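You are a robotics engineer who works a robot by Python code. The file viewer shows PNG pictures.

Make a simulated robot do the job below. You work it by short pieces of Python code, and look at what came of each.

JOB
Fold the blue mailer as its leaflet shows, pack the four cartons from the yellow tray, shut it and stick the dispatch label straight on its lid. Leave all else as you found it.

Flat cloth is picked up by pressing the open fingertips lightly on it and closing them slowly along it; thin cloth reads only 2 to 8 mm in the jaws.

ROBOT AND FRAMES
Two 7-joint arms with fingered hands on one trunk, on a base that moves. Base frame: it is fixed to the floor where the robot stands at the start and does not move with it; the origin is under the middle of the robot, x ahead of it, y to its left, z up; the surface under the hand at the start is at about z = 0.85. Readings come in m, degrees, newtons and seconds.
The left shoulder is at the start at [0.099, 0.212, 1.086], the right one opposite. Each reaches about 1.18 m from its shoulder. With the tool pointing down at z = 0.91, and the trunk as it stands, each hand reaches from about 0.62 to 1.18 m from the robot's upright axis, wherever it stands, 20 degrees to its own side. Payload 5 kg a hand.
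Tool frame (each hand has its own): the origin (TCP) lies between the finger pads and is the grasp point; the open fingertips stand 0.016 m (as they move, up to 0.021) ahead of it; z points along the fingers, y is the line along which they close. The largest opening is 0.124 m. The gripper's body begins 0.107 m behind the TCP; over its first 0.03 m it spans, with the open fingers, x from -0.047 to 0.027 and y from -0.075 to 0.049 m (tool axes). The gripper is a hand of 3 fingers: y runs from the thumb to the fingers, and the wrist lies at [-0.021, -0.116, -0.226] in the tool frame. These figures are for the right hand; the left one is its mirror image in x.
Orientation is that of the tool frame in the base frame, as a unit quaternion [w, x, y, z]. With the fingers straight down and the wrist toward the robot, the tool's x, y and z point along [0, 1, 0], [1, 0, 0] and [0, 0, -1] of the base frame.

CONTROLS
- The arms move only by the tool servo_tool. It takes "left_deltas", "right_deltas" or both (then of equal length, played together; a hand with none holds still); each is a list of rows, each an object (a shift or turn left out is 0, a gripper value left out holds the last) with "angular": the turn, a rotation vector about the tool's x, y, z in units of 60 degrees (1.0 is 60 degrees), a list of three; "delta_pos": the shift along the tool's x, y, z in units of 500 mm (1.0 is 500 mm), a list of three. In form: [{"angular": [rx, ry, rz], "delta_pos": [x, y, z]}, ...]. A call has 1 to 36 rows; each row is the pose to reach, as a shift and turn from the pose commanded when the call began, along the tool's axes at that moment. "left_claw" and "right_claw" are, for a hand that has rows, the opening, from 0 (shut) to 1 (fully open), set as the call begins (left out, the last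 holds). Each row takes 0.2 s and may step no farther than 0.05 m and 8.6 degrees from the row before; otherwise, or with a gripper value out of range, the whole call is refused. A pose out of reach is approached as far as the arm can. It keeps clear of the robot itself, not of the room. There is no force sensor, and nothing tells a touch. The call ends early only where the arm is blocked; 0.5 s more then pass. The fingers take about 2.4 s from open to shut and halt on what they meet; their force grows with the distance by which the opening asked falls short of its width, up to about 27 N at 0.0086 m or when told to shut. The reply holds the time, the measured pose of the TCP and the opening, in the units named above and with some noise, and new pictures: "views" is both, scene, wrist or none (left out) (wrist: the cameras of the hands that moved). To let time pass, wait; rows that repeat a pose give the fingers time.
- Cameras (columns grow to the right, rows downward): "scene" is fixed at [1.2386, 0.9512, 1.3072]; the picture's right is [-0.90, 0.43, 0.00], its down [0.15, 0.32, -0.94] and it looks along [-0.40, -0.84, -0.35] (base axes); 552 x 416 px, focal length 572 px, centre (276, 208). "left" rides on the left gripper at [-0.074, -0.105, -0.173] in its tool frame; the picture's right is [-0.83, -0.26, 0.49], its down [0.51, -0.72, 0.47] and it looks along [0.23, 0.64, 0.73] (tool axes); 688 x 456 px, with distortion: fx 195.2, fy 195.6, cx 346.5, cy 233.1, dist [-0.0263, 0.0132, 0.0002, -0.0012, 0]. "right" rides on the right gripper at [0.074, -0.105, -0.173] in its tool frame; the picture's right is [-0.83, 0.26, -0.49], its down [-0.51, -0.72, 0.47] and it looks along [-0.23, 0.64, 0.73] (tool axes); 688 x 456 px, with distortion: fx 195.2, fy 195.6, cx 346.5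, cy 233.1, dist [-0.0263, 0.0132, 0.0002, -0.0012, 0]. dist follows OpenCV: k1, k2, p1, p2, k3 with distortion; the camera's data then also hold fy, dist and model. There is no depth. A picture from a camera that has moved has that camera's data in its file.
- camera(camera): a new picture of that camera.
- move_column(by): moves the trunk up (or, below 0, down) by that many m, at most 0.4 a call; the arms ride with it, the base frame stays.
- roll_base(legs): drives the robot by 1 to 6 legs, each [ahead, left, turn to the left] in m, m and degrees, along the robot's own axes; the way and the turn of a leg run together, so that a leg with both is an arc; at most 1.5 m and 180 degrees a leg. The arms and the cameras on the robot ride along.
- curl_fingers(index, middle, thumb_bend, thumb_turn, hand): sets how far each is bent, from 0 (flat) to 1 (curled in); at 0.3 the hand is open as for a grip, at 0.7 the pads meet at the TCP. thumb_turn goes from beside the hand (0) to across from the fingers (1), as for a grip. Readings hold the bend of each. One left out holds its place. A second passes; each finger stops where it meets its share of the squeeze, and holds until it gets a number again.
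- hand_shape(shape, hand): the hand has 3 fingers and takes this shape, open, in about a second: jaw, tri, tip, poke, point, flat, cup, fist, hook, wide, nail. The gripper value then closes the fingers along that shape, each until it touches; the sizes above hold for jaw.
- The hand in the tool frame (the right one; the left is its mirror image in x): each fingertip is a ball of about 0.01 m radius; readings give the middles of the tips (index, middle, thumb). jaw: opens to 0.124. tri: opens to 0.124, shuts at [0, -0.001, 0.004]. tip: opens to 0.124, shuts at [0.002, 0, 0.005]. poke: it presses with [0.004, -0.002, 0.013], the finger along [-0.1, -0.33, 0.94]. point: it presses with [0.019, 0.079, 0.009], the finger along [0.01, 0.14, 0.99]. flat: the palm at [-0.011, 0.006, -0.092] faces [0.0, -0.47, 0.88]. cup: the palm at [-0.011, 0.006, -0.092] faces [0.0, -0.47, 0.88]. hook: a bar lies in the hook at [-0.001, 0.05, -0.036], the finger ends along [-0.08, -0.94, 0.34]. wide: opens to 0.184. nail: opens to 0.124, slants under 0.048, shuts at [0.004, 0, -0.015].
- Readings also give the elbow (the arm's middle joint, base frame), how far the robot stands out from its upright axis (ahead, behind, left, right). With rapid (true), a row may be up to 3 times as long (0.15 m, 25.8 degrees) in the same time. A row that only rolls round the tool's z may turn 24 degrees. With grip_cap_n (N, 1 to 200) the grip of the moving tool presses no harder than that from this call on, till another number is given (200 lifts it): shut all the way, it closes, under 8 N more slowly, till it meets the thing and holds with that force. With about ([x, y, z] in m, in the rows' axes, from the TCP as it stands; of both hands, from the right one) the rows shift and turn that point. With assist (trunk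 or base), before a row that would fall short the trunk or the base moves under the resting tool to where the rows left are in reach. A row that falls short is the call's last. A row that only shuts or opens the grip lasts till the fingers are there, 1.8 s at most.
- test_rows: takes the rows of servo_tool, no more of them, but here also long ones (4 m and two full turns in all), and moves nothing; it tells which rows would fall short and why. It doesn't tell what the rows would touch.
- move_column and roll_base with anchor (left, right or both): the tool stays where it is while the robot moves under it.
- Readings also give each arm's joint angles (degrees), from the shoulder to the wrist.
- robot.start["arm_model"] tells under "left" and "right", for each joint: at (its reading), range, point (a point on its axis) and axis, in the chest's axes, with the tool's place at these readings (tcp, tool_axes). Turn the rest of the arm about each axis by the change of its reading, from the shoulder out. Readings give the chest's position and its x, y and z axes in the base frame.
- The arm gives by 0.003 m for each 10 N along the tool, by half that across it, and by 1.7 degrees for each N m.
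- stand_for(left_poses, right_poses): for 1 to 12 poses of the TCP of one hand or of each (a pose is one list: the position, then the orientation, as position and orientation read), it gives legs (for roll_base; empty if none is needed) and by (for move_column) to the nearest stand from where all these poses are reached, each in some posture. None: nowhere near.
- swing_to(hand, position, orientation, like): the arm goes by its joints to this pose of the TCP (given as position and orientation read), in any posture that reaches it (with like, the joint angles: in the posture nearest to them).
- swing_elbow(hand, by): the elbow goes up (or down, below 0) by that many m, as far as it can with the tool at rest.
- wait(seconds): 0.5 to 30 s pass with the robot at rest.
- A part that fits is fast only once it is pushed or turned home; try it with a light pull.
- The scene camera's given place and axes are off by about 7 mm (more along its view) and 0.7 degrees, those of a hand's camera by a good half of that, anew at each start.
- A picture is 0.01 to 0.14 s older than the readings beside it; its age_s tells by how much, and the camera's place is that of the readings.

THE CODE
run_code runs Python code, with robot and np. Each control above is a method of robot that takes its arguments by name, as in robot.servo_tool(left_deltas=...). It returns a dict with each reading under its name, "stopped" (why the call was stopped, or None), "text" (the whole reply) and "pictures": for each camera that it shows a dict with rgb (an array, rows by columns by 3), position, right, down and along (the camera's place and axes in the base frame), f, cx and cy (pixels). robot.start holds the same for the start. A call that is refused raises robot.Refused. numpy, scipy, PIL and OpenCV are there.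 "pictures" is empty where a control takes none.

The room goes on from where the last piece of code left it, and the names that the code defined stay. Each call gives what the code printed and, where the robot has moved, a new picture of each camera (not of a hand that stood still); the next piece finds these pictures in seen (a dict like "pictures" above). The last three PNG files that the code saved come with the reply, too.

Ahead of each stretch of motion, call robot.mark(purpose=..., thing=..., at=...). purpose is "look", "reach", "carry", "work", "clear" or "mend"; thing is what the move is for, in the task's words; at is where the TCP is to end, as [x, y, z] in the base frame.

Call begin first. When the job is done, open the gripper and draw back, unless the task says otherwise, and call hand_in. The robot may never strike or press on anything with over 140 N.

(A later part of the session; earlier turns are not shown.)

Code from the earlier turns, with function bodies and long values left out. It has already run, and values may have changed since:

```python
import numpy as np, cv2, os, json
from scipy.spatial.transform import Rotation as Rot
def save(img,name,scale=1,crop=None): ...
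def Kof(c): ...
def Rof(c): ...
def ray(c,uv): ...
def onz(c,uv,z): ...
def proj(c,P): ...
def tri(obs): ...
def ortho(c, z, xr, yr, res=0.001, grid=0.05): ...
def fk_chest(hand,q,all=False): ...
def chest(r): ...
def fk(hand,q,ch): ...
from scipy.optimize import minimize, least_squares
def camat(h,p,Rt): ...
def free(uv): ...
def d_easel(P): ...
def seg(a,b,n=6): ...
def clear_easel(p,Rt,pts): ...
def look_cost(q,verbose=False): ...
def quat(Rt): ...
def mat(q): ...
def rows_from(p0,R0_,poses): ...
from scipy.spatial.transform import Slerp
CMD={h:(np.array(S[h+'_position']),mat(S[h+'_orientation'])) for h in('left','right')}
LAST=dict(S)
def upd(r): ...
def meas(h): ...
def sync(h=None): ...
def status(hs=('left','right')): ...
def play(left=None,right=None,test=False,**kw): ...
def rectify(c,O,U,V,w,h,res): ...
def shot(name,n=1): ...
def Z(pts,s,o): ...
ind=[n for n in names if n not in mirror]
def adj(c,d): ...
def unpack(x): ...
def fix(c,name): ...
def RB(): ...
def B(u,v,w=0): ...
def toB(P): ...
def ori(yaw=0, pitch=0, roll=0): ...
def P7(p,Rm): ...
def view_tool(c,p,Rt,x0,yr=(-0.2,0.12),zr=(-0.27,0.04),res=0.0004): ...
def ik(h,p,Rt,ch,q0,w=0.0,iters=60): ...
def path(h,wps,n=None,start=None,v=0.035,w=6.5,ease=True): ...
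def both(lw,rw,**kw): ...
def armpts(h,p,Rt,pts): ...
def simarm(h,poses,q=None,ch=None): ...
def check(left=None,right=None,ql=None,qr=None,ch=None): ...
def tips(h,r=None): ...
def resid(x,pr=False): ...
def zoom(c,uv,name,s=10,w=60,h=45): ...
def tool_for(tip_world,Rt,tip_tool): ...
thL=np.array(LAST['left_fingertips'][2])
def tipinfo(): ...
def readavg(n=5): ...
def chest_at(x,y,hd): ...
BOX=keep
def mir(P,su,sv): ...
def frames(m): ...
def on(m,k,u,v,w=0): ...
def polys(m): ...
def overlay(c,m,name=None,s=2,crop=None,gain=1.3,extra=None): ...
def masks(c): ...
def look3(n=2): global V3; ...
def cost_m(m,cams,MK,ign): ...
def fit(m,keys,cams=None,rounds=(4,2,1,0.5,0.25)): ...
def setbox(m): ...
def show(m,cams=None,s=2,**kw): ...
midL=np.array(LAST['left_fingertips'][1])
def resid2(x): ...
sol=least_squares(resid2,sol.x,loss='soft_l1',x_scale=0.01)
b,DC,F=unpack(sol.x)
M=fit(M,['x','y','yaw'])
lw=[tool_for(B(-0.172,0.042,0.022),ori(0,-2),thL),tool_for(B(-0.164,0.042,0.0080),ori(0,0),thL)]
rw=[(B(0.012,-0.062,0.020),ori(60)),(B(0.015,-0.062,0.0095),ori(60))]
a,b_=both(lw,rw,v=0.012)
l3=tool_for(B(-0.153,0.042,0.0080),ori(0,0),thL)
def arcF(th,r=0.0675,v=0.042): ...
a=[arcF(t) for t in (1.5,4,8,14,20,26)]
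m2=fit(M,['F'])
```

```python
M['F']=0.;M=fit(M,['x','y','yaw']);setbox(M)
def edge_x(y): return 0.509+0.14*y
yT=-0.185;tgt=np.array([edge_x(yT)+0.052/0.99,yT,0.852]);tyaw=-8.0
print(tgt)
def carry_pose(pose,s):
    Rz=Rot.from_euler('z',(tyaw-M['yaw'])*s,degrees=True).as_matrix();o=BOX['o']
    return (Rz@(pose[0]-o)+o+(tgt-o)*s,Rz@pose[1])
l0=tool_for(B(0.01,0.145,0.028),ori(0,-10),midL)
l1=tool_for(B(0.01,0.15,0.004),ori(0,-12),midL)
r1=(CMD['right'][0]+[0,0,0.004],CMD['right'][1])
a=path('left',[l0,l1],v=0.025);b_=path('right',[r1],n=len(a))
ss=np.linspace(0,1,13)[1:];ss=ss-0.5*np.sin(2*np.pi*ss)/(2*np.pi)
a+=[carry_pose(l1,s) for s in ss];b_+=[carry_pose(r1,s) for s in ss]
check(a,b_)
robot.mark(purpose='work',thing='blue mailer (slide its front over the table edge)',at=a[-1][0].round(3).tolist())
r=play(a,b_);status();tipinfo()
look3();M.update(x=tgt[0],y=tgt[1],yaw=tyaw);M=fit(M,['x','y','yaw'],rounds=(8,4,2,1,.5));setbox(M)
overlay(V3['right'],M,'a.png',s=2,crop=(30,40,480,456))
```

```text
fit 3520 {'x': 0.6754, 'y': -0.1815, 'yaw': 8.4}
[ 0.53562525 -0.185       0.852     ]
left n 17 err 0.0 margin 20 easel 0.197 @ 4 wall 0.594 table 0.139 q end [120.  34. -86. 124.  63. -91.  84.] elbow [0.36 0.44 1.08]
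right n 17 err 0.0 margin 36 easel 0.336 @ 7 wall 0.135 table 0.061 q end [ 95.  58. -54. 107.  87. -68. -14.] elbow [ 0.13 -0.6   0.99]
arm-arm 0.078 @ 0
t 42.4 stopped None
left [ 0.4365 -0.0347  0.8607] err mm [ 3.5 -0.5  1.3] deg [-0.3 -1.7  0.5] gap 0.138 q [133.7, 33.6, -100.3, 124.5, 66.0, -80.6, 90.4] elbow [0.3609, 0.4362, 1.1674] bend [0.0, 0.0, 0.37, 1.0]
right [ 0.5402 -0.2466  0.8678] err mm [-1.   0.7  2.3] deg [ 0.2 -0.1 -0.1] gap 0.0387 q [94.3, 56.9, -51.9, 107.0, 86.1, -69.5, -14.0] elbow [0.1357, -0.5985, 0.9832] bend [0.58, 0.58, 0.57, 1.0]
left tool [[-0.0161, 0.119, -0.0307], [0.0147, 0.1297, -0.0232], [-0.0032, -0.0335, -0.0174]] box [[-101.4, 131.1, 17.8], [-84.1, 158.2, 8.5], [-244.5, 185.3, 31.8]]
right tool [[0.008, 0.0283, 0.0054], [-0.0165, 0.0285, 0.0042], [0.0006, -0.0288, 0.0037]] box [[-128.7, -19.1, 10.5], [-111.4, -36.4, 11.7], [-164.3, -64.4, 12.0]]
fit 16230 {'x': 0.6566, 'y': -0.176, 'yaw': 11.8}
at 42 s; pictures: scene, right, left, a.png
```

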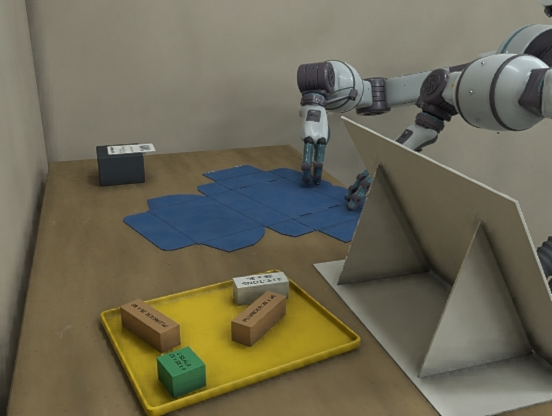

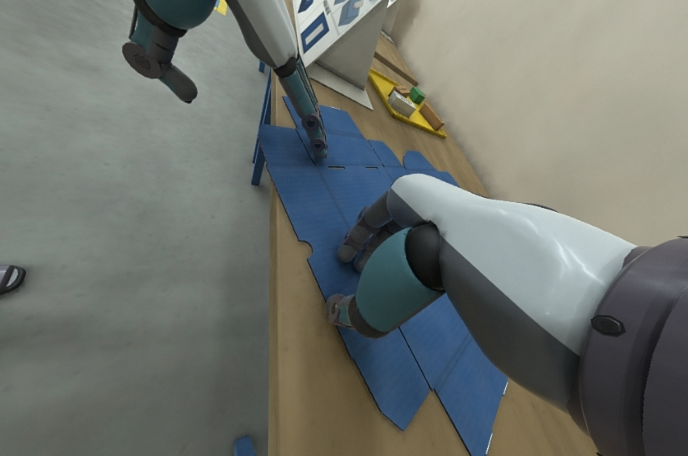

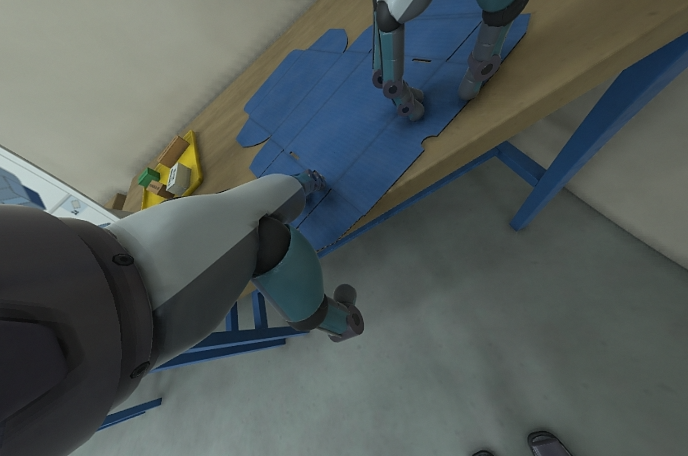

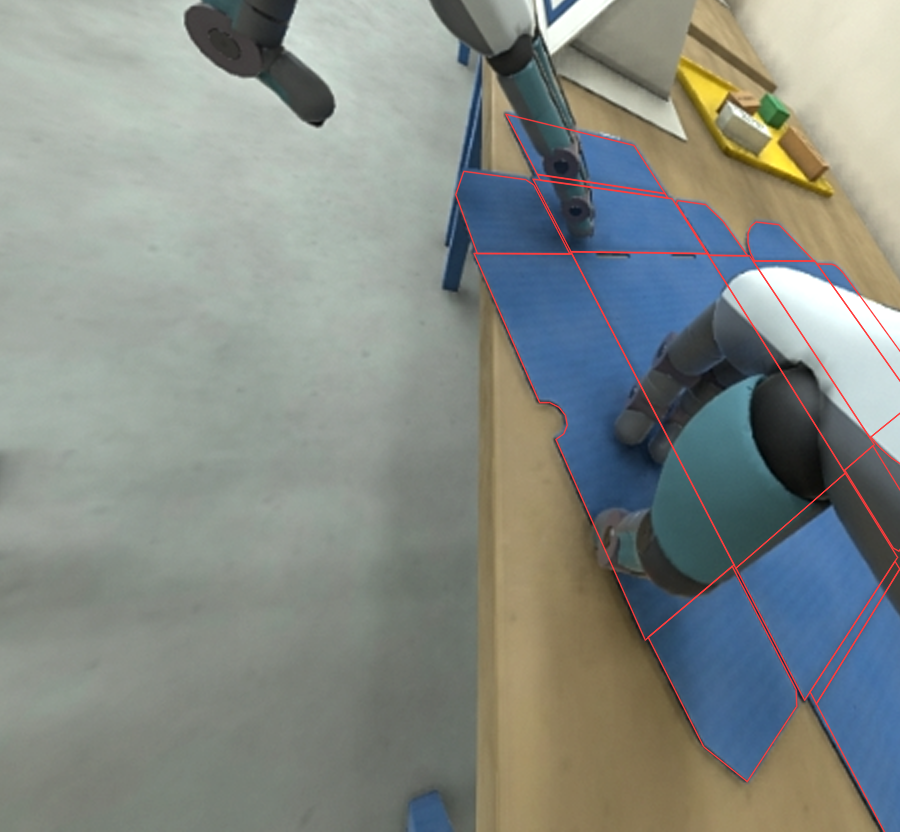

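```python
def masks(c,m=None):
    hsv=cv2.cvtColor(cv2.GaussianBlur(c['rgb'],(3,3),0.6),cv2.COLOR_RGB2HSV).astype(int);H,Sa,V=hsv[...,0],hsv[...,1],hsv[...,2]
    blue=(H>=101)&(H<=116)&(Sa>85)&(V>28)
    wood=(H>=10)&(H<=32)&(Sa>55)&(V>35)
    return blue,wood
save(V3['right']['rgb'],'a.png',8,(235,85,355,215))
im=ortho(V3['left'],0.851,(0.44,0.62),(-0.25,0.02),res=0.0003,grid=0.02);save(im,'b.png')
print(M)
```

```text
{'F': 0.0, 'K': 0.0, 'lid': 0.0, 'T': 0.0, 'eFL': 0.0, 'eKL': 0.0, 'WL': 0.0, 'SL': 0.0, 'IL': 0.0, 'eFR': 0.0, 'eKR': 0.0, 'WR': 0.0, 'SR': 0.0, 'IR': 0.0, 'x': np.float64(0.6566252525252526), 'y': np.float64(-0.176), 'z': 0.852, 'yaw': 11.799999999999999, 'pitch': 0.0, 'roll': 0.0}
at 42 s; pictures: a.png, b.png
```

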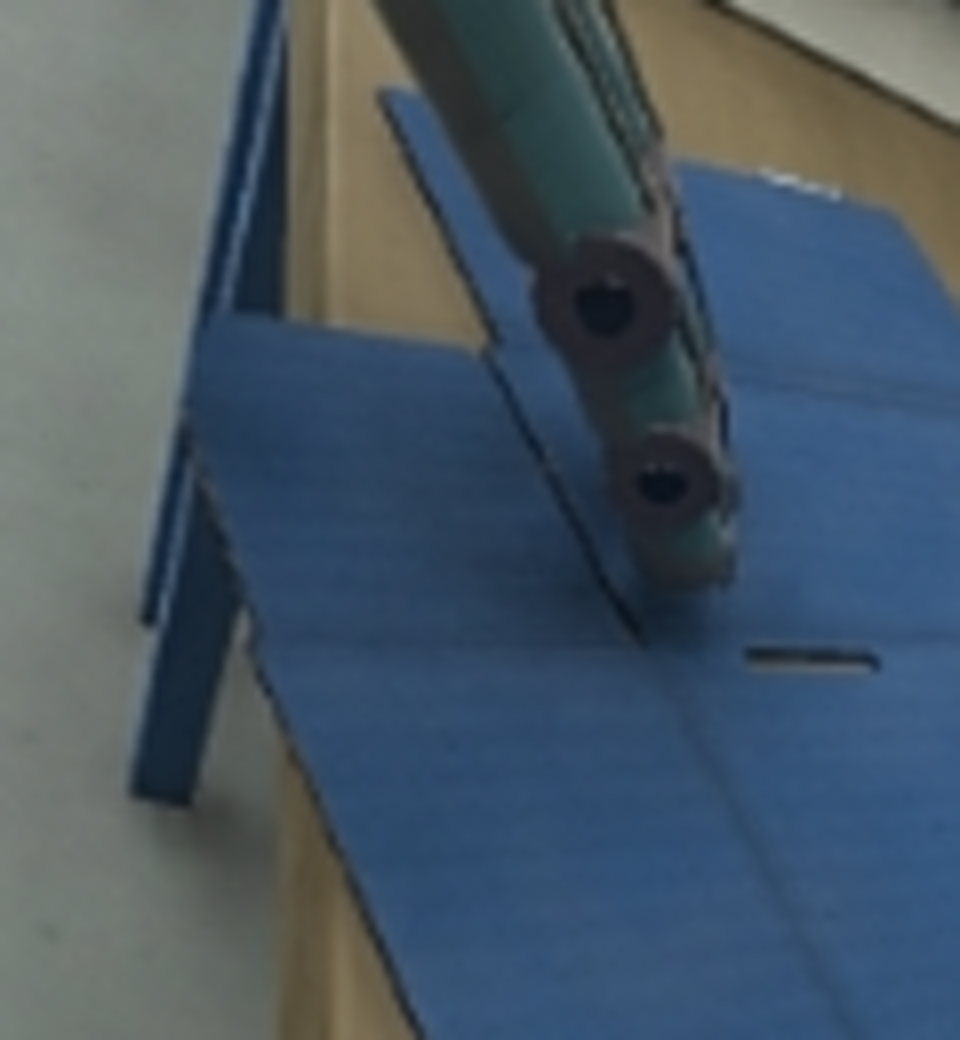

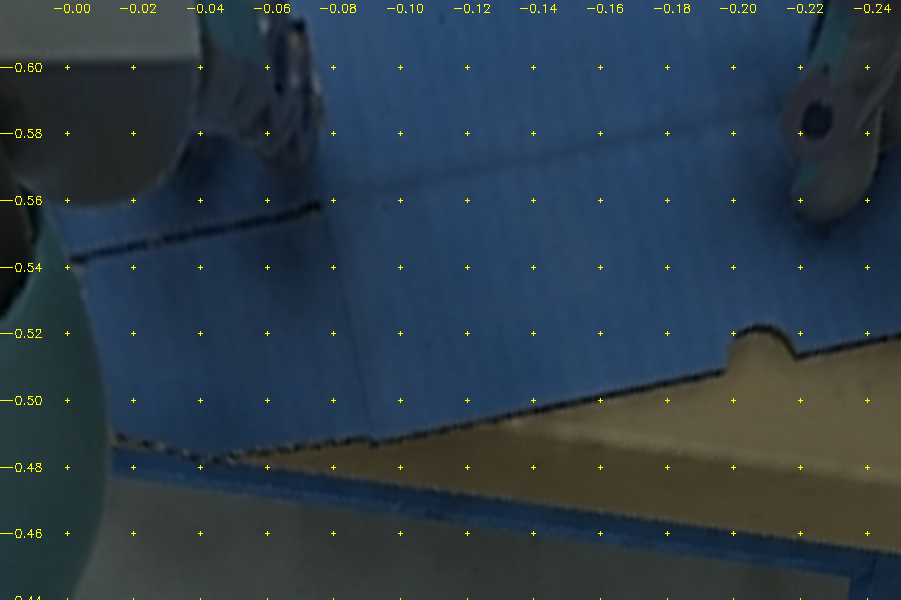

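```python
thL=np.array(LAST['left_fingertips'][2])
RP=ori(-12,20)
pl=CMD['left'][0]
lw=[(pl+[-0.005,-0.005,0.012],Slerp([0,1],Rot.from_matrix([CMD['left'][1],RP]))(0.2).as_matrix()),tool_for(B(-0.185,0.136,0.0),ori(-12,15),thL),tool_for(B(-0.175,0.134,-0.017),RP,thL),tool_for(B(-0.153,0.134,-0.018),RP,thL)]
rw=[(CMD['right'][0]+[0.01,0,0.018],CMD['right'][1]),(B(0.005,-0.06,0.03),ori(60)),(B(0.015,-0.06,0.0125),ori(60))]
a,b_=both(lw,rw,v=0.022,w=5)
check(a,b_)
for p,Rt in a: print((toB(p+Rt@thL)*1000).round(),(toB(p+Rt@midL)*1000).round())
```

```text
left n 9 err 0.0 margin 13 easel 0.209 @ 8 wall 0.648 table 0.003 q end [  99.   27.  -79.  124.   12. -101.   83.] elbow [0.34 0.39 0.93]
right n 9 err 0.0 margin 35 easel 0.324 @ 7 wall 0.139 table 0.068 q end [104.  38. -56.  74.  95. -79. -47.] elbow [ 0.26 -0.49  0.99]
arm-arm 0.117 @ 8
[-223.  190.   37.] [-63. 154.  18.]
[-227.  188.   40.] [-66. 153.  30.]
[-226.  180.   36.] [-63. 149.  39.]
[-216.  164.   28.] [-54. 138.  45.]
[-201.  147.   15.] [-40. 126.  48.]
[-187.  137.    2.] [-29. 121.  49.]
[-178.  135.  -14.] [-25. 120.  45.]
[-167.  134.  -18.] [-15. 120.  45.]
[-153.  134.  -18.] [ -1. 120.  44.]
at 42 s; pictures: none, as the robot has not moved
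```

```python
a,b_=both(lw,rw,v=0.018,w=4.5)
robot.mark(purpose='reach',thing='front wall of the blue mailer',at=a[-1][0].round(3).tolist())
r=play(a,b_);status();tipinfo()
look3()
zoom(V3['right'],proj(V3['right'],tips('left')[[2]])[0],'a.png',8,50,40)
zoom(V3['left'],proj(V3['left'],tips('left')[[2]])[0],'b.png',6,80,55)
```

```text
t 45.8 stopped None
left [ 0.5178 -0.075   0.8273] err mm [ 0.9 -1.9 -1.8] deg [-0.2 -0.1 -0. ] gap 0.138 q [130.9, 24.1, -111.7, 123.3, 28.8, -89.8, 112.9] elbow [0.3898, 0.3619, 1.1442] bend [0.0, 0.0, 0.37, 1.0]
right [ 0.6847 -0.2326  0.8688] err mm [ 1.1 -0.9  4.3] deg [-0.2 -0.1  0.1] gap 0.0357 q [103.6, 37.8, -54.0, 73.6, 93.7, -80.4, -46.7] elbow [0.2613, -0.4886, 0.9848] bend [0.59, 0.58, 0.59, 1.0]
left tool [[-0.0161, 0.119, -0.0307], [0.0149, 0.1317, -0.0243], [-0.0032, -0.0335, -0.0174]] box [[-19.6, 90.7, 45.1], [0.7, 118.1, 43.4], [-152.5, 131.9, -19.9]]
right tool [[0.0081, 0.0272, 0.0051], [-0.0165, 0.0285, 0.0042], [0.0006, -0.0291, 0.0033]] box [[22.4, -33.5, 11.6], [44.4, -44.7, 12.5], [0.9, -86.1, 13.6]]
a.png offset 128 89 scale 8
b.png offset 265 243 scale 6
at 46 s; pictures: scene, right, left, a.png, b.png
```

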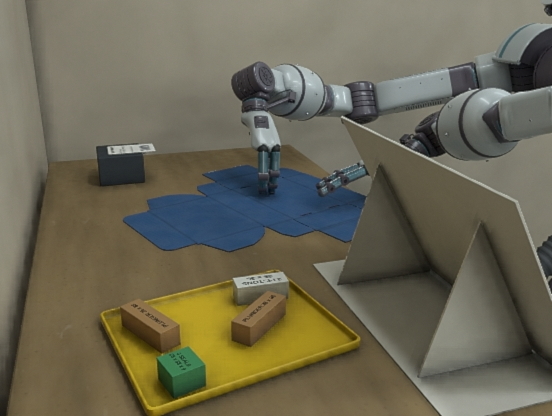

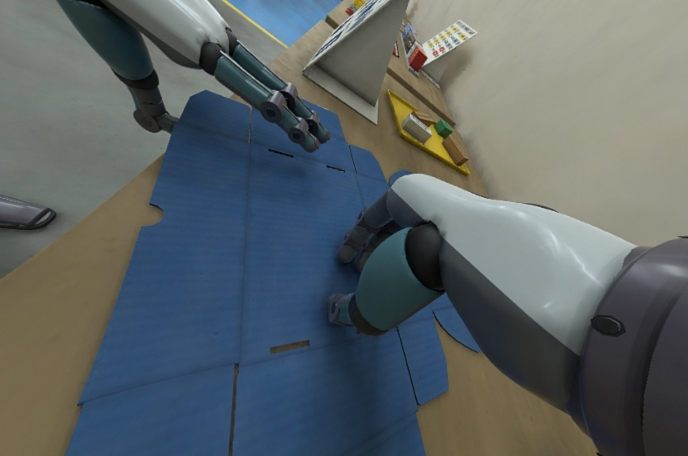

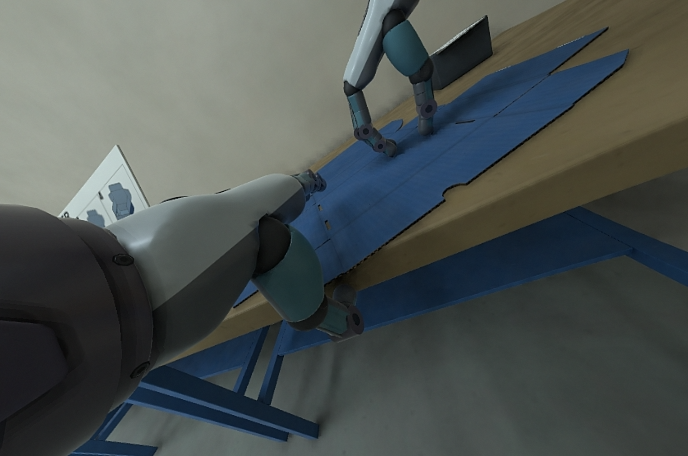

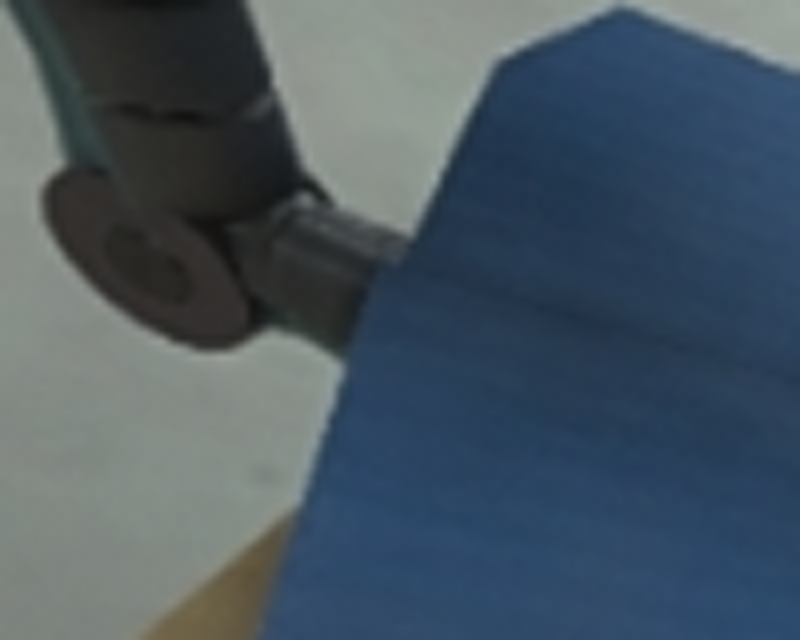

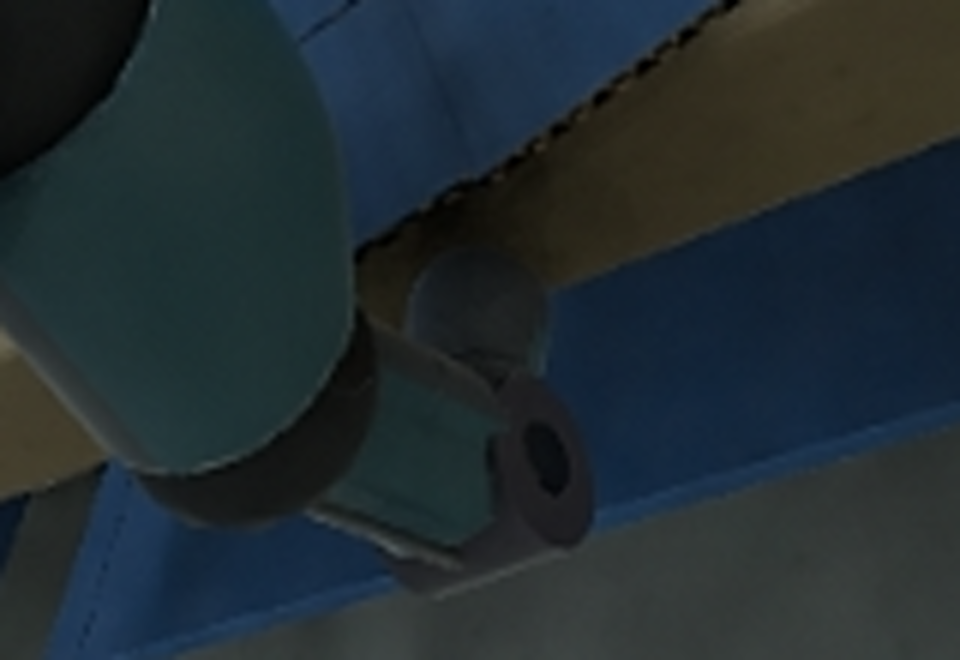

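```python
def thF(th,r,v,off=0.012):
    t=np.radians(th);return B(-0.0802-r*np.cos(t)-off*np.sin(t),v,r*np.sin(t)-off*np.cos(t))
pts=[B(-0.1465,0.135,-0.016),B(-0.146,0.135,-0.006),B(-0.145,0.134,0.004),B(-0.141,0.130,0.013),thF(30,0.057,0.118),thF(38,0.055,0.103),thF(47,0.055,0.09)]
a=[tool_for(p,RP,thL) for p in pts]
robot.mark(purpose='work',thing='front wall of the blue mailer',at=a[-1][0].round(3).tolist())
r=play(a,views='both');status();tipinfo()
look3();M['F']=45;M=fit(M,['F','eFL','eFR'])
overlay(V3['right'],M,'a.png',s=2,crop=(30,20,480,456))
```

```text
t 47.7 stopped None
left [ 0.5516 -0.1094  0.8756] err mm [-0.2  1.3 -3.5] deg [-0.1 -0.5 -0.1] gap 0.1427 q [132.6, 21.3, -107.0, 117.3, 33.7, -88.3, 107.8] elbow [0.3942, 0.3381, 1.1643] bend [0.0, 0.0, 0.36, 1.0]
right [ 0.6849 -0.2341  0.8734] err mm [ 1.3 -2.4  8.9] deg [-0.  -0.2 -0.1] gap 0.0365 q [103.5, 37.8, -53.9, 73.6, 93.8, -80.2, -46.6] elbow [0.2622, -0.4902, 0.992] bend [0.58, 0.58, 0.58, 1.0]
left tool [[-0.0161, 0.119, -0.0307], [0.0149, 0.1317, -0.0243], [-0.0011, -0.0373, -0.0159]] box [[5.9, 49.9, 94.1], [26.2, 77.2, 92.5], [-129.0, 94.1, 25.4]]
right tool [[0.0081, 0.0272, 0.0051], [-0.0165, 0.0285, 0.0042], [0.0006, -0.0291, 0.0033]] box [[22.4, -35.1, 16.3], [44.4, -46.3, 17.3], [0.7, -87.5, 18.1]]
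fit 15975 {'F': 24.0, 'eFL': 24.0, 'eFR': 16.0}
at 48 s; pictures: scene, right, left, a.png
```

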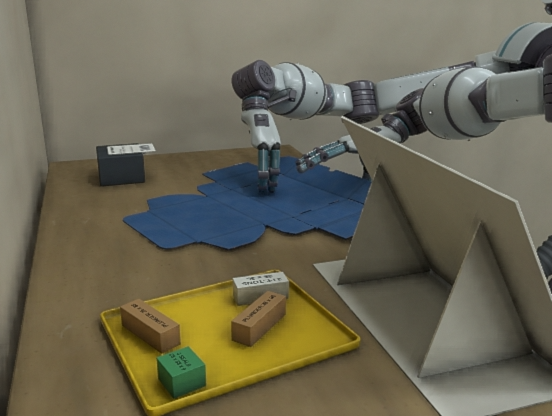

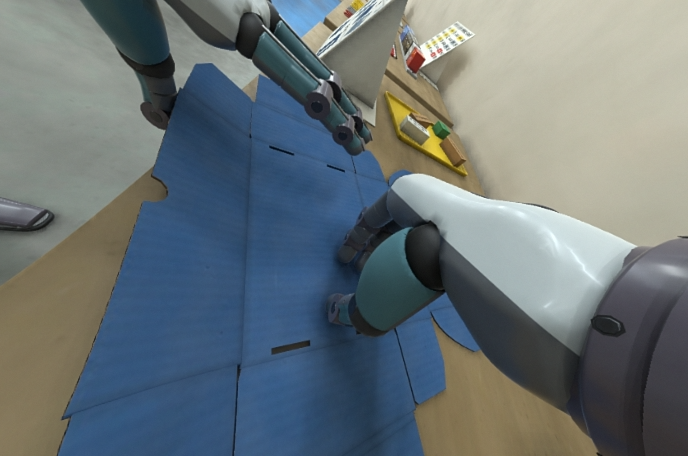

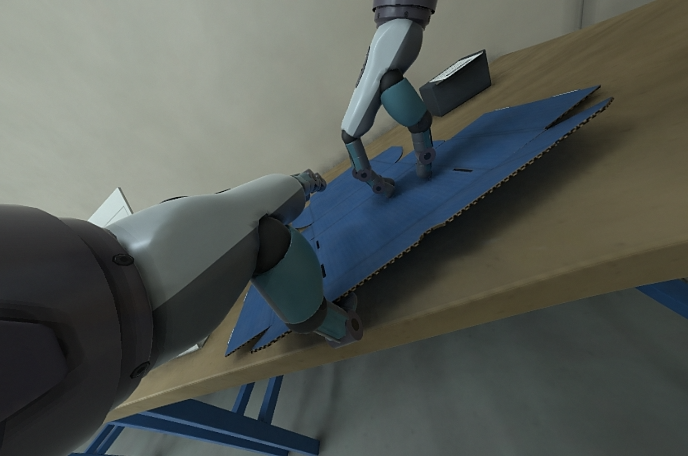

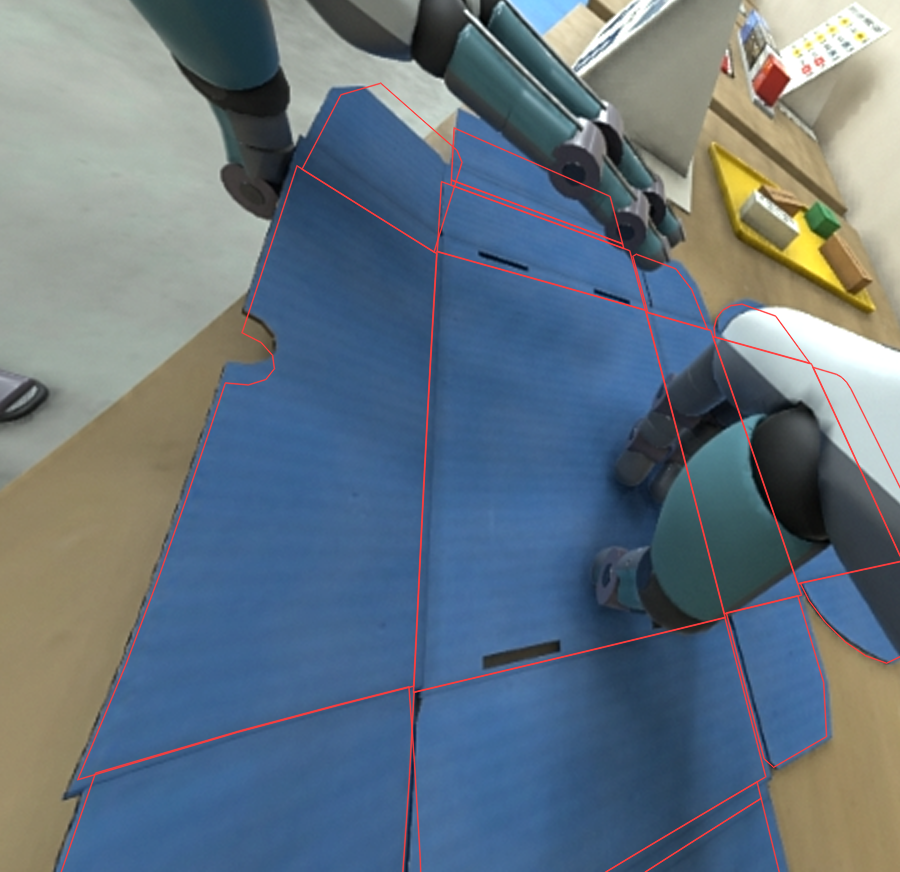

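```python
RP2=ori(0,20)
sl=Slerp([0,1],Rot.from_matrix([RP,RP2]))
ths=[55,64,73,82,91,100,108,115,120];vs=[0.08,0.068,0.057,0.048,0.042,0.04,0.04,0.04,0.04]
a=[tool_for(thF(t,0.058,v),sl(min(1,(i+1)/6)).as_matrix(),thL) for i,(t,v) in enumerate(zip(ths,vs))]
check(a)
robot.mark(purpose='work',thing='front wall of the blue mailer',at=a[-1][0].round(3).tolist())
r=play(a,views='both');status();tipinfo()
def roi_masks(c,m,px=22):
    blue,wood=masks(c);im=np.zeros(blue.shape,np.uint8)
    for P in polys(m).values():
        uv=proj(c,P);uv=uv[np.abs(uv).max(1)<3000]
        if len(uv)>2: cv2.fillPoly(im,[uv.astype(np.int32)],1)
    roi=cv2.dilate(im,cv2.getStructuringElement(cv2.MORPH_ELLIPSE,(2*px+1,2*px+1)))>0
    return blue&roi,wood
def fit(m,keys,cams=None,rounds=(4,2,1,0.5,0.25)):
    cams=cams or V3;MK={k:roi_masks(c,m) for k,c in cams.items()};m=dict(m)
    step={k:(0.001 if k in('x','y','z') else 0.4 if k in('yaw','pitch','roll') else 2.0) for k in keys}
    best=cost_m(m,cams,MK,None)
    for sc_ in rounds:
        for it in range(12):
            imp=False
            for k in keys:
                for sg in(1,-1):
                    ok=False
                    while True:
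                        t=dict(m);t[k]+=sg*sc_*step[k];c_=cost_m(t,cams,MK,None)
                        if c_<best-0.5: best=c_;m=t;imp=ok=True
                        else: break
                    if ok: break
            if not imp: break
    print('fit',round(best),{k:round(float(m[k]),4 if k in('x','y','z') else 1) for k in keys});return m
look3();M.update(F=105,eFL=0,eFR=0);M=fit(M,['x','y','yaw','F'])
overlay(V3['right'],M,'a.png',s=2,crop=(30,20,480,456))
```

```text
left n 9 err 0.0 margin 9 easel 0.18 @ 8 wall 0.568 table 0.08 q end [ 110.   14.  -78.  102.   19. -105.   87.] elbow [0.39 0.28 1.  ]
arm-arm 0.006 @ 8
t 49.9 stopped None
left [ 0.6232 -0.1407  0.9039] err mm [-0.9 -2.   0.6] deg [-0.   0.  -0.4] gap 0.1412 q [132.3, 13.8, -102.6, 101.9, 39.8, -93.1, 106.6] elbow [0.405, 0.2767, 1.1648] bend [0.0, 0.0, 0.37, 1.0]
right [ 0.685  -0.2327  0.8702] err mm [ 1.4 -1.   5.7] deg [-0.1 -0.1  0. ] gap 0.0386 q [103.7, 37.8, -54.0, 73.6, 93.7, -80.3, -46.6] elbow [0.2634, -0.4904, 0.9859] bend [0.58, 0.58, 0.57, 1.0]
left tool [[-0.0161, 0.119, -0.0307], [0.0149, 0.1317, -0.0243], [-0.0009, -0.0359, -0.016]] box [[75.7, 24.6, 121.4], [90.1, 55.4, 119.7], [-64.7, 40.8, 54.7]]
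right tool [[0.0084, 0.0281, 0.0054], [-0.0165, 0.0285, 0.0042], [0.0001, -0.0304, 0.0043]] box [[23.0, -32.8, 12.7], [44.7, -44.9, 14.0], [0.9, -87.6, 14.0]]
fit 1464 {'x': 0.6844, 'y': -0.1772, 'yaw': 3.2, 'F': 85.5}
at 50 s; pictures: scene, right, left, a.png
```

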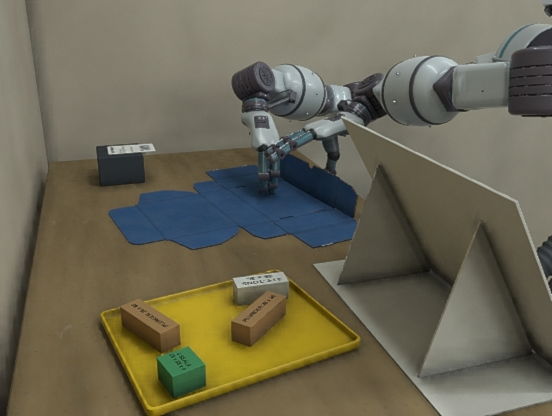

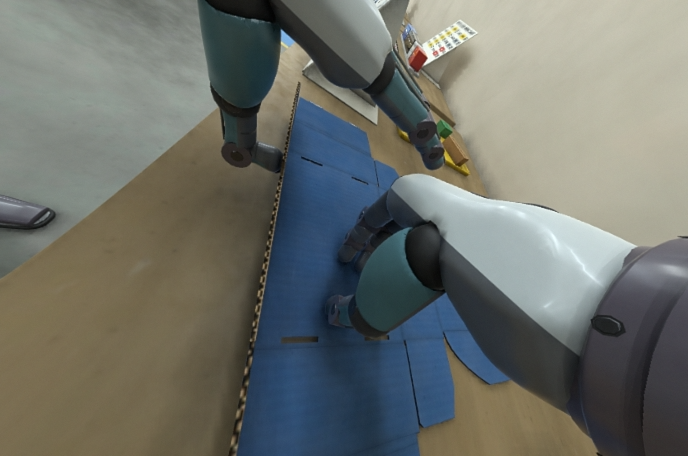

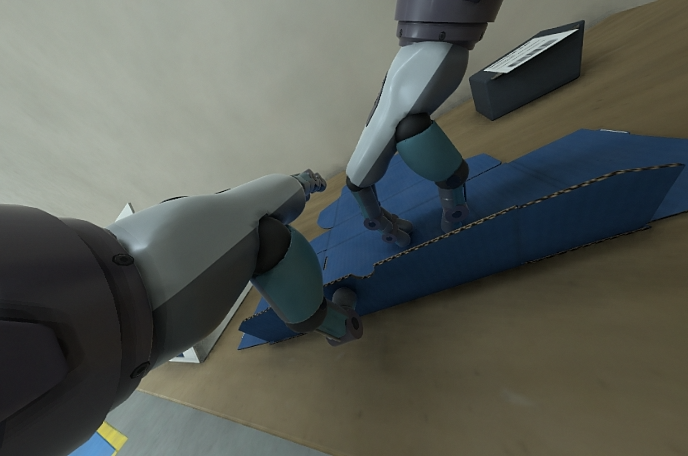

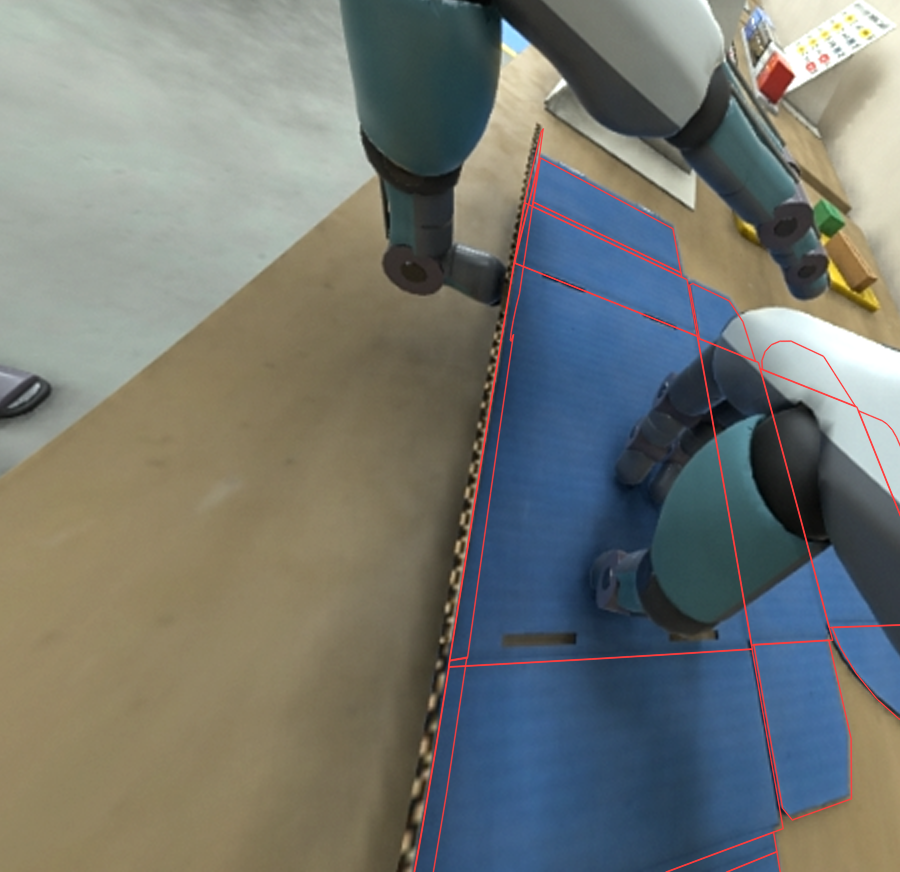

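```python
setbox(M);tipinfo()
RP2=CMD['left'][1]
v0=toB(tips('left')[2])[1]
a=[tool_for(thF(t,0.058,v0),RP2,thL) for t in (84,74,62,50,42)]
robot.mark(purpose='work',thing='front wall of the blue mailer',at=a[-1][0].round(3).tolist())
r=play(a);status();tipinfo()
look3();M.update(F=60);M=fit(M,['F','x','y','yaw']);setbox(M)
overlay(V3['right'],M,'a.png',s=2,crop=(30,20,480,456))
```

```text
left tool [[-0.0161, 0.119, -0.0307], [0.0149, 0.1317, -0.0243], [-0.0009, -0.0359, -0.016]] box [[43.6, 38.4, 121.4], [53.2, 71.1, 119.7], [-97.7, 33.4, 54.7]]
right tool [[0.0084, 0.0281, 0.0054], [-0.0165, 0.0285, 0.0042], [0.0001, -0.0304, 0.0043]] box [[-0.0, -26.2, 12.7], [23.3, -34.9, 14.0], [-13.6, -83.7, 14.0]]
t 51.4 stopped None
left [ 0.5891 -0.1415  0.8763] err mm [ 1.7 -1.1 -0.7] deg [-0.2  0.1 -0.2] gap 0.1383 q [132.8, 13.1, -105.3, 106.2, 39.8, -95.4, 112.0] elbow [0.4074, 0.2693, 1.1608] bend [0.0, 0.0, 0.37, 1.0]
right [ 0.6852 -0.2328  0.8699] err mm [ 1.6 -1.1  5.4] deg [-0.1  0.  -0.1] gap 0.0381 q [104.3, 38.0, -54.2, 73.9, 94.1, -80.4, -46.3] elbow [0.2597, -0.4911, 0.985] bend [0.58, 0.58, 0.58, 1.0]
left tool [[-0.0161, 0.119, -0.0307], [0.0149, 0.1317, -0.0243], [-0.0021, -0.0329, -0.0179]] box [[9.6, 40.1, 93.7], [19.0, 72.8, 91.9], [-129.5, 33.5, 29.9]]
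right tool [[0.0089, 0.0275, 0.0043], [-0.0165, 0.0285, 0.0042], [-0.0001, -0.0296, 0.0033]] box [[-0.5, -26.7, 13.5], [23.5, -35.0, 13.6], [-13.0, -83.1, 14.7]]
fit 2120 {'F': 47.0, 'x': 0.6861, 'y': -0.1752, 'yaw': 3.1}
at 51 s; pictures: scene, left, a.png
```

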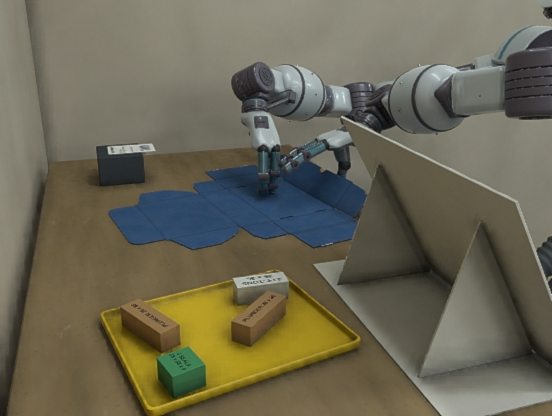

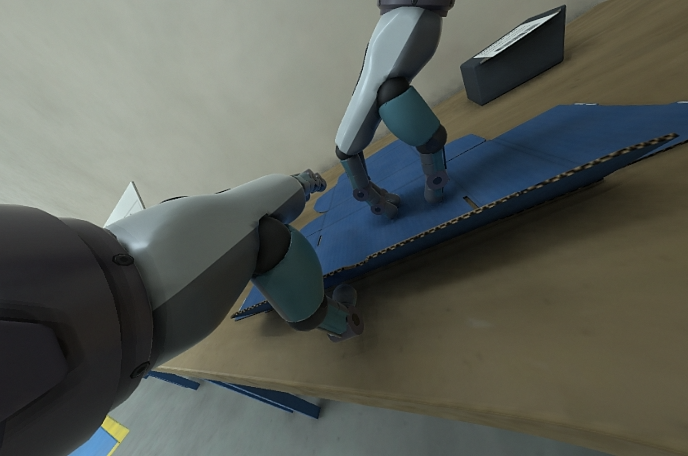

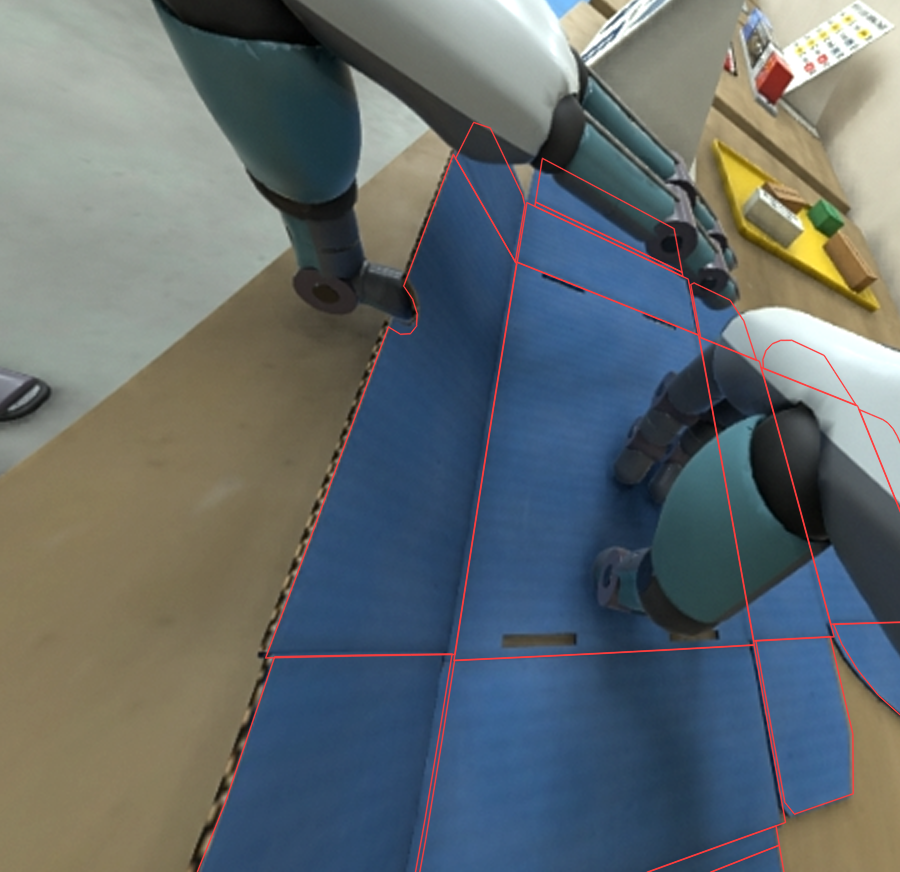

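```python
midL=np.array([0.0149,0.1317,-0.0243]);idxL=np.array([-0.0161,0.119,-0.0307])
midR=midL*[-1,1,1];idxR=idxL*[-1,1,1]
KP={'left':[tool_for(B(-0.125,-0.03,0.06),ori(-35,-5),midL),tool_for(B(-0.135,-0.03,0.012),ori(-35,-5),midL),tool_for(B(0.02,-0.03,0.0),ori(-15,-12,17),midL),tool_for(B(-0.14,-0.04,0.03),ori(-30,-12),midL),tool_for(B(-0.05,-0.04,0.055),ori(-30,-15),midL)],
 'right':[tool_for(B(0.15,-0.2,0.09),ori(95,20),idxR),tool_for(B(0.15,-0.085,0.09),ori(100,20),idxR),tool_for(B(0.022,-0.085,0.095),ori(90,10),idxR),tool_for(B(0.02,-0.04,0.0),ori(90,-12),midR)]}
for st in((-0.07,0.0,7),(-0.03,0,5),(-0.05,-0.06,8),(-0.02,-0.03,10)):
    print(st);ch=chest_at(*st)
    for h in KP:
        for p,Rt in KP[h]:
            q,e,pts,mg=ik(h,p,Rt,ch,[110,40,-65,115,85,-80,0],0.3,150);a,r_=armpts(h,p,Rt,pts)
            print(' ',h,p.round(2),q.round(),round(e,3),'mg',mg.round(),'easel',(d_easel(a)-r_).min().round(2),'wall',((a[:,1]+0.787+0.125*a[:,0])-r_).min().round(2),'wrist',pts[5].round(2))
```

```text
(-0.07, 0.0, 7)
  left [ 0.44 -0.15  0.9 ] [124.  13. -86. 126.  61. -85.  75.] 0.0 mg 18.0 easel 0.19 wall 0.63 wrist [ 0.37 -0.09  1.13]
  left [ 0.43 -0.15  0.85] [119.  13. -88. 127.  55. -86.  76.] 0.0 mg 17.0 easel 0.17 wall 0.63 wrist [ 0.36 -0.09  1.09]
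  left [ 0.57 -0.19  0.85] [128.  -3. -95.  96.  65. -96.  76.] 0.0 mg 19.0 easel 0.16 wall 0.52 wrist [ 0.5  -0.23  1.09]
  left [ 0.42 -0.18  0.89] [127.   8. -88. 122.  68. -87.  81.] 0.0 mg 22.0 easel 0.18 wall 0.59 wrist [ 0.37 -0.13  1.13]
  left [ 0.51 -0.17  0.92] [128.   9. -85. 109.  74. -86.  67.] 0.0 mg 29.0 easel 0.18 wall 0.6 wrist [ 0.47 -0.13  1.17]
  right [ 0.88 -0.46  0.87] [ 113.   39.  -27.   19.   87. -115. -103.] 0.058 mg 0.0 easel 0.55 wall 0.19 wrist [ 0.86 -0.63  1.08]
  right [ 0.88 -0.35  0.87] [ 118.   29.  -36.    8.   91. -115. -108.] 0.037 mg 0.0 easel 0.48 wall 0.31 wrist [ 0.91 -0.52  1.06]
  right [ 0.73 -0.37  0.9 ] [ 97.  61. -45.  73. 117. -93. -74.] 0.0 mg 22.0 easel 0.46 wall 0.18 wrist [ 0.76 -0.52  1.1 ]
  right [ 0.7  -0.35  0.86] [102.  64. -59.  89. 103. -89. -63.] 0.0 mg 26.0 easel 0.43 wall 0.17 wrist [ 0.73 -0.41  1.1 ]
(-0.03, 0, 5)
  left [ 0.44 -0.15  0.9 ] [126.  14. -87. 132.  61. -87.  82.] 0.0 mg 12.0 easel 0.15 wall 0.63 wrist [ 0.37 -0.09  1.13]
  left [ 0.43 -0.15  0.85] [121.  13. -90. 133.  55. -88.  83.] 0.0 mg 11.0 easel 0.12 wall 0.63 wrist [ 0.36 -0.09  1.09]
  left [ 0.57 -0.19  0.85] [130.  -1. -96. 102.  67. -97.  83.] 0.0 mg 18.0 easel 0.14 wall 0.52 wrist [ 0.5  -0.23  1.09]
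  left [ 0.42 -0.18  0.89] [129.   8. -89. 127.  69. -88.  88.] 0.0 mg 17.0 easel 0.14 wall 0.59 wrist [ 0.37 -0.13  1.13]
  left [ 0.51 -0.17  0.92] [129.  11. -86. 116.  74. -87.  73.] 0.0 mg 28.0 easel 0.15 wall 0.6 wrist [ 0.47 -0.13  1.17]
  right [ 0.88 -0.46  0.87] [ 112.   38.  -27.   19.   88. -115. -104.] 0.027 mg 0.0 easel 0.54 wall 0.19 wrist [ 0.89 -0.64  1.06]
  right [ 0.88 -0.35  0.87] [ 112.   32.  -39.   21.  100. -114. -101.] 0.0 mg 1.0 easel 0.48 wall 0.31 wrist [ 0.94 -0.52  1.04]
  right [ 0.73 -0.37  0.9 ] [ 94.  63. -45.  80. 119. -91. -72.] 0.0 mg 24.0 easel 0.46 wall 0.16 wrist [ 0.76 -0.52  1.1 ]
  right [ 0.7  -0.35  0.86] [101.  65. -59.  95. 103. -88. -61.] 0.0 mg 27.0 easel 0.43 wall 0.15 wrist [ 0.73 -0.41  1.1 ]
(-0.05, -0.06, 8)
  left [ 0.44 -0.15  0.9 ] [124.  19. -85. 133.  62. -85.  74.] 0.0 mg 11.0 easel 0.19 wall 0.63 wrist [ 0.37 -0.09  1.13]
  left [ 0.43 -0.15  0.85] [119.  19. -88. 134.  55. -86.  75.] 0.0 mg 10.0 easel 0.17 wall 0.63 wrist [ 0.36 -0.09  1.09]
  left [ 0.57 -0.19  0.85] [129.   3. -96. 105.  65. -96.  78.] 0.0 mg 19.0 easel 0.16 wall 0.52 wrist [ 0.5  -0.23  1.09]
  left [ 0.42 -0.18  0.89] [127.  14. -88. 130.  68. -87.  81.] 0.0 mg 14.0 easel 0.18 wall 0.59 wrist [ 0.37 -0.13  1.13]
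  left [ 0.51 -0.17  0.92] [127.  15. -84. 117.  74. -86.  67.] 0.0 mg 27.0 easel 0.18 wall 0.6 wrist [ 0.47 -0.13  1.17]
  right [ 0.88 -0.46  0.87] [ 111.   37.  -22.   19.   85. -115. -102.] 0.016 mg 0.0 easel 0.57 wall 0.19 wrist [ 0.91 -0.64  1.05]
  right [ 0.88 -0.35  0.87] [ 109.   34.  -40.   29.  105. -109.  -95.] 0.0 mg 6.0 easel 0.48 wall 0.31 wrist [ 0.94 -0.52  1.04]
  right [ 0.73 -0.37  0.9 ] [ 93.  62. -44.  83. 117. -88. -68.] 0.0 mg 27.0 easel 0.46 wall 0.12 wrist [ 0.76 -0.52  1.1 ]
  right [ 0.7  -0.35  0.86] [102.  64. -59.  96. 102. -86. -56.] 0.0 mg 29.0 easel 0.43 wall 0.12 wrist [ 0.73 -0.41  1.1 ]
(-0.02, -0.03, 10)
  left [ 0.44 -0.15  0.9 ] [126.  12. -86. 133.  62. -86.  80.] 0.0 mg 11.0 easel 0.16 wall 0.63 wrist [ 0.37 -0.09  1.13]
  left [ 0.43 -0.15  0.85] [121.  12. -90. 134.  55. -87.  80.] 0.0 mg 10.0 easel 0.14 wall 0.63 wrist [ 0.36 -0.09  1.09]
  left [ 0.57 -0.19  0.85] [130.  -3. -96. 104.  67. -97.  82.] 0.0 mg 18.0 easel 0.14 wall 0.52 wrist [ 0.5  -0.23  1.09]
  left [ 0.42 -0.18  0.89] [129.   7. -89. 129.  69. -87.  86.] 0.0 mg 15.0 easel 0.16 wall 0.59 wrist [ 0.37 -0.13  1.13]
  left [ 0.51 -0.17  0.92] [129.   9. -86. 117.  75. -86.  72.] 0.0 mg 27.0 easel 0.16 wall 0.6 wrist [ 0.47 -0.13  1.17]
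  right [ 0.88 -0.46  0.87] [ 110.   43.  -36.   21.  100. -115. -103.] 0.002 mg 0.0 easel 0.57 wall 0.19 wrist [ 0.92 -0.65  1.04]
  right [ 0.88 -0.35  0.87] [ 104.   45.  -43.   42.  114. -107.  -91.] 0.0 mg 8.0 easel 0.48 wall 0.3 wrist [ 0.94 -0.52  1.04]
  right [ 0.73 -0.37  0.9 ] [ 85.  70. -38.  87. 121. -87. -70.] 0.0 mg 28.0 easel 0.46 wall 0.13 wrist [ 0.76 -0.52  1.1 ]
  right [ 0.7  -0.35  0.86] [ 96.  72. -55. 101. 104. -85. -57.] 0.0 mg 30.0 easel 0.43 wall 0.12 wrist [ 0.73 -0.41  1.1 ]
at 51 s; pictures: none, as the robot has not moved
```

```python
M1=dict(M);M1.update(x=0.603,y=-0.16,yaw=-15.0)
def moved(pose,m0,m1,s=1.0):
    Rz=Rot.from_euler('z',(m1['yaw']-m0['yaw'])*s,degrees=True).as_matrix();o=np.array([m0['x'],m0['y'],0]);t=np.array([m1['x'],m1['y'],0])
    return (Rz@(pose[0]-o)+o+(t-o)*s,Rz@pose[1])
gR=(B(-0.116,-0.075,0.039),ori(0,22))
KP={'right':[gR,moved(gR,M,M1)]}
setbox(M1)
KP['left']=[tool_for(B(-0.125,0.05,0.06),ori(-30,-5),midL),tool_for(B(-0.135,0.05,0.012),ori(-30,-5),midL),tool_for(B(0.02,-0.03,0.0),ori(-5,-12,17),midL),tool_for(B(-0.14,-0.04,0.03),ori(-20,-12),midL),tool_for(B(-0.05,-0.04,0.055),ori(-20,-15),midL)]
KP['right']+=[tool_for(B(0.15,-0.2,0.09),ori(95,20),idxR),tool_for(B(0.15,-0.085,0.09),ori(100,20),idxR),tool_for(B(0.022,-0.085,0.095),ori(90,10),idxR),tool_for(B(0.02,-0.04,0.0),ori(90,-12),midR)]
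setbox(M)
def posecheck(KP,ch=None):
    ch=ch or chest(LAST)
    for h in KP:
        for p,Rt in KP[h]:
            q,e,pts,mg=ik(h,p,Rt,ch,[110,40,-65,115,85,-80,0],0.3,150);a,r_=armpts(h,p,Rt,pts)
            print(' ',h,p.round(2),q.round(),round(e,3),'mg',mg.round(),'easel',(d_easel(a)-r_).min().round(2),'wall',((a[:,1]+0.787+0.125*a[:,0])-r_).min().round(2),'wrist',pts[5].round(2))
posecheck(KP)
```

```text
right [ 0.57 -0.26  0.89] [ 85.  60. -49. 125.  31. -66.  54.] 0.0 mg 19.0 easel 0.41 wall 0.12 wrist [ 0.38 -0.29  1.06]
  right [ 0.47 -0.2   0.89] [ 91.  54. -61. 140.  18. -99.  78.] 0.0 mg 4.0 easel 0.38 wall 0.15 wrist [ 0.28 -0.17  1.06]
  right [ 0.69 -0.49  0.87] [ 112.   32.  -28.   18.   91. -106.  -96.] 0.0 mg 9.0 easel 0.59 wall 0.12 wrist [ 0.68 -0.68  1.04]
  right [ 0.73 -0.38  0.87] [ 111.   27.  -33.   22.   96. -103.  -92.] 0.0 mg 12.0 easel 0.49 wall 0.24 wrist [ 0.74 -0.57  1.04]
  right [ 0.59 -0.36  0.9 ] [ 95.  55. -44.  83. 110. -82. -57.] 0.0 mg 33.0 easel 0.45 wall 0.15 wrist [ 0.57 -0.51  1.1 ]
  right [ 0.56 -0.33  0.86] [105.  54. -62.  92.  96. -84. -44.] 0.0 mg 31.0 easel 0.41 wall 0.15 wrist [ 0.57 -0.4   1.1 ]
  left [0.39 0.   0.9 ] [112.  45. -72. 133.  67. -80.  45.] 0.0 mg 11.0 easel 0.26 wall 0.77 wrist [0.34 0.09 1.13]
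  left [0.38 0.01 0.85] [107.  46. -73. 135.  61. -78.  45.] 0.0 mg 9.0 easel 0.25 wall 0.77 wrist [0.33 0.09 1.09]
  left [ 0.48 -0.16  0.85] [127.  11. -94. 103.  62. -95.  71.] 0.0 mg 20.0 easel 0.22 wall 0.55 wrist [ 0.4  -0.19  1.09]
  left [ 0.34 -0.1   0.89] [123.  28. -84. 130.  68. -87.  70.] 0.0 mg 14.0 easel 0.26 wall 0.67 wrist [ 0.3  -0.04  1.13]
  left [ 0.43 -0.12  0.92] [124.  25. -82. 115.  74. -86.  58.] 0.0 mg 29.0 easel 0.24 wall 0.65 wrist [ 0.39 -0.07  1.17]
at 51 s; pictures: none, as the robot has not moved
```

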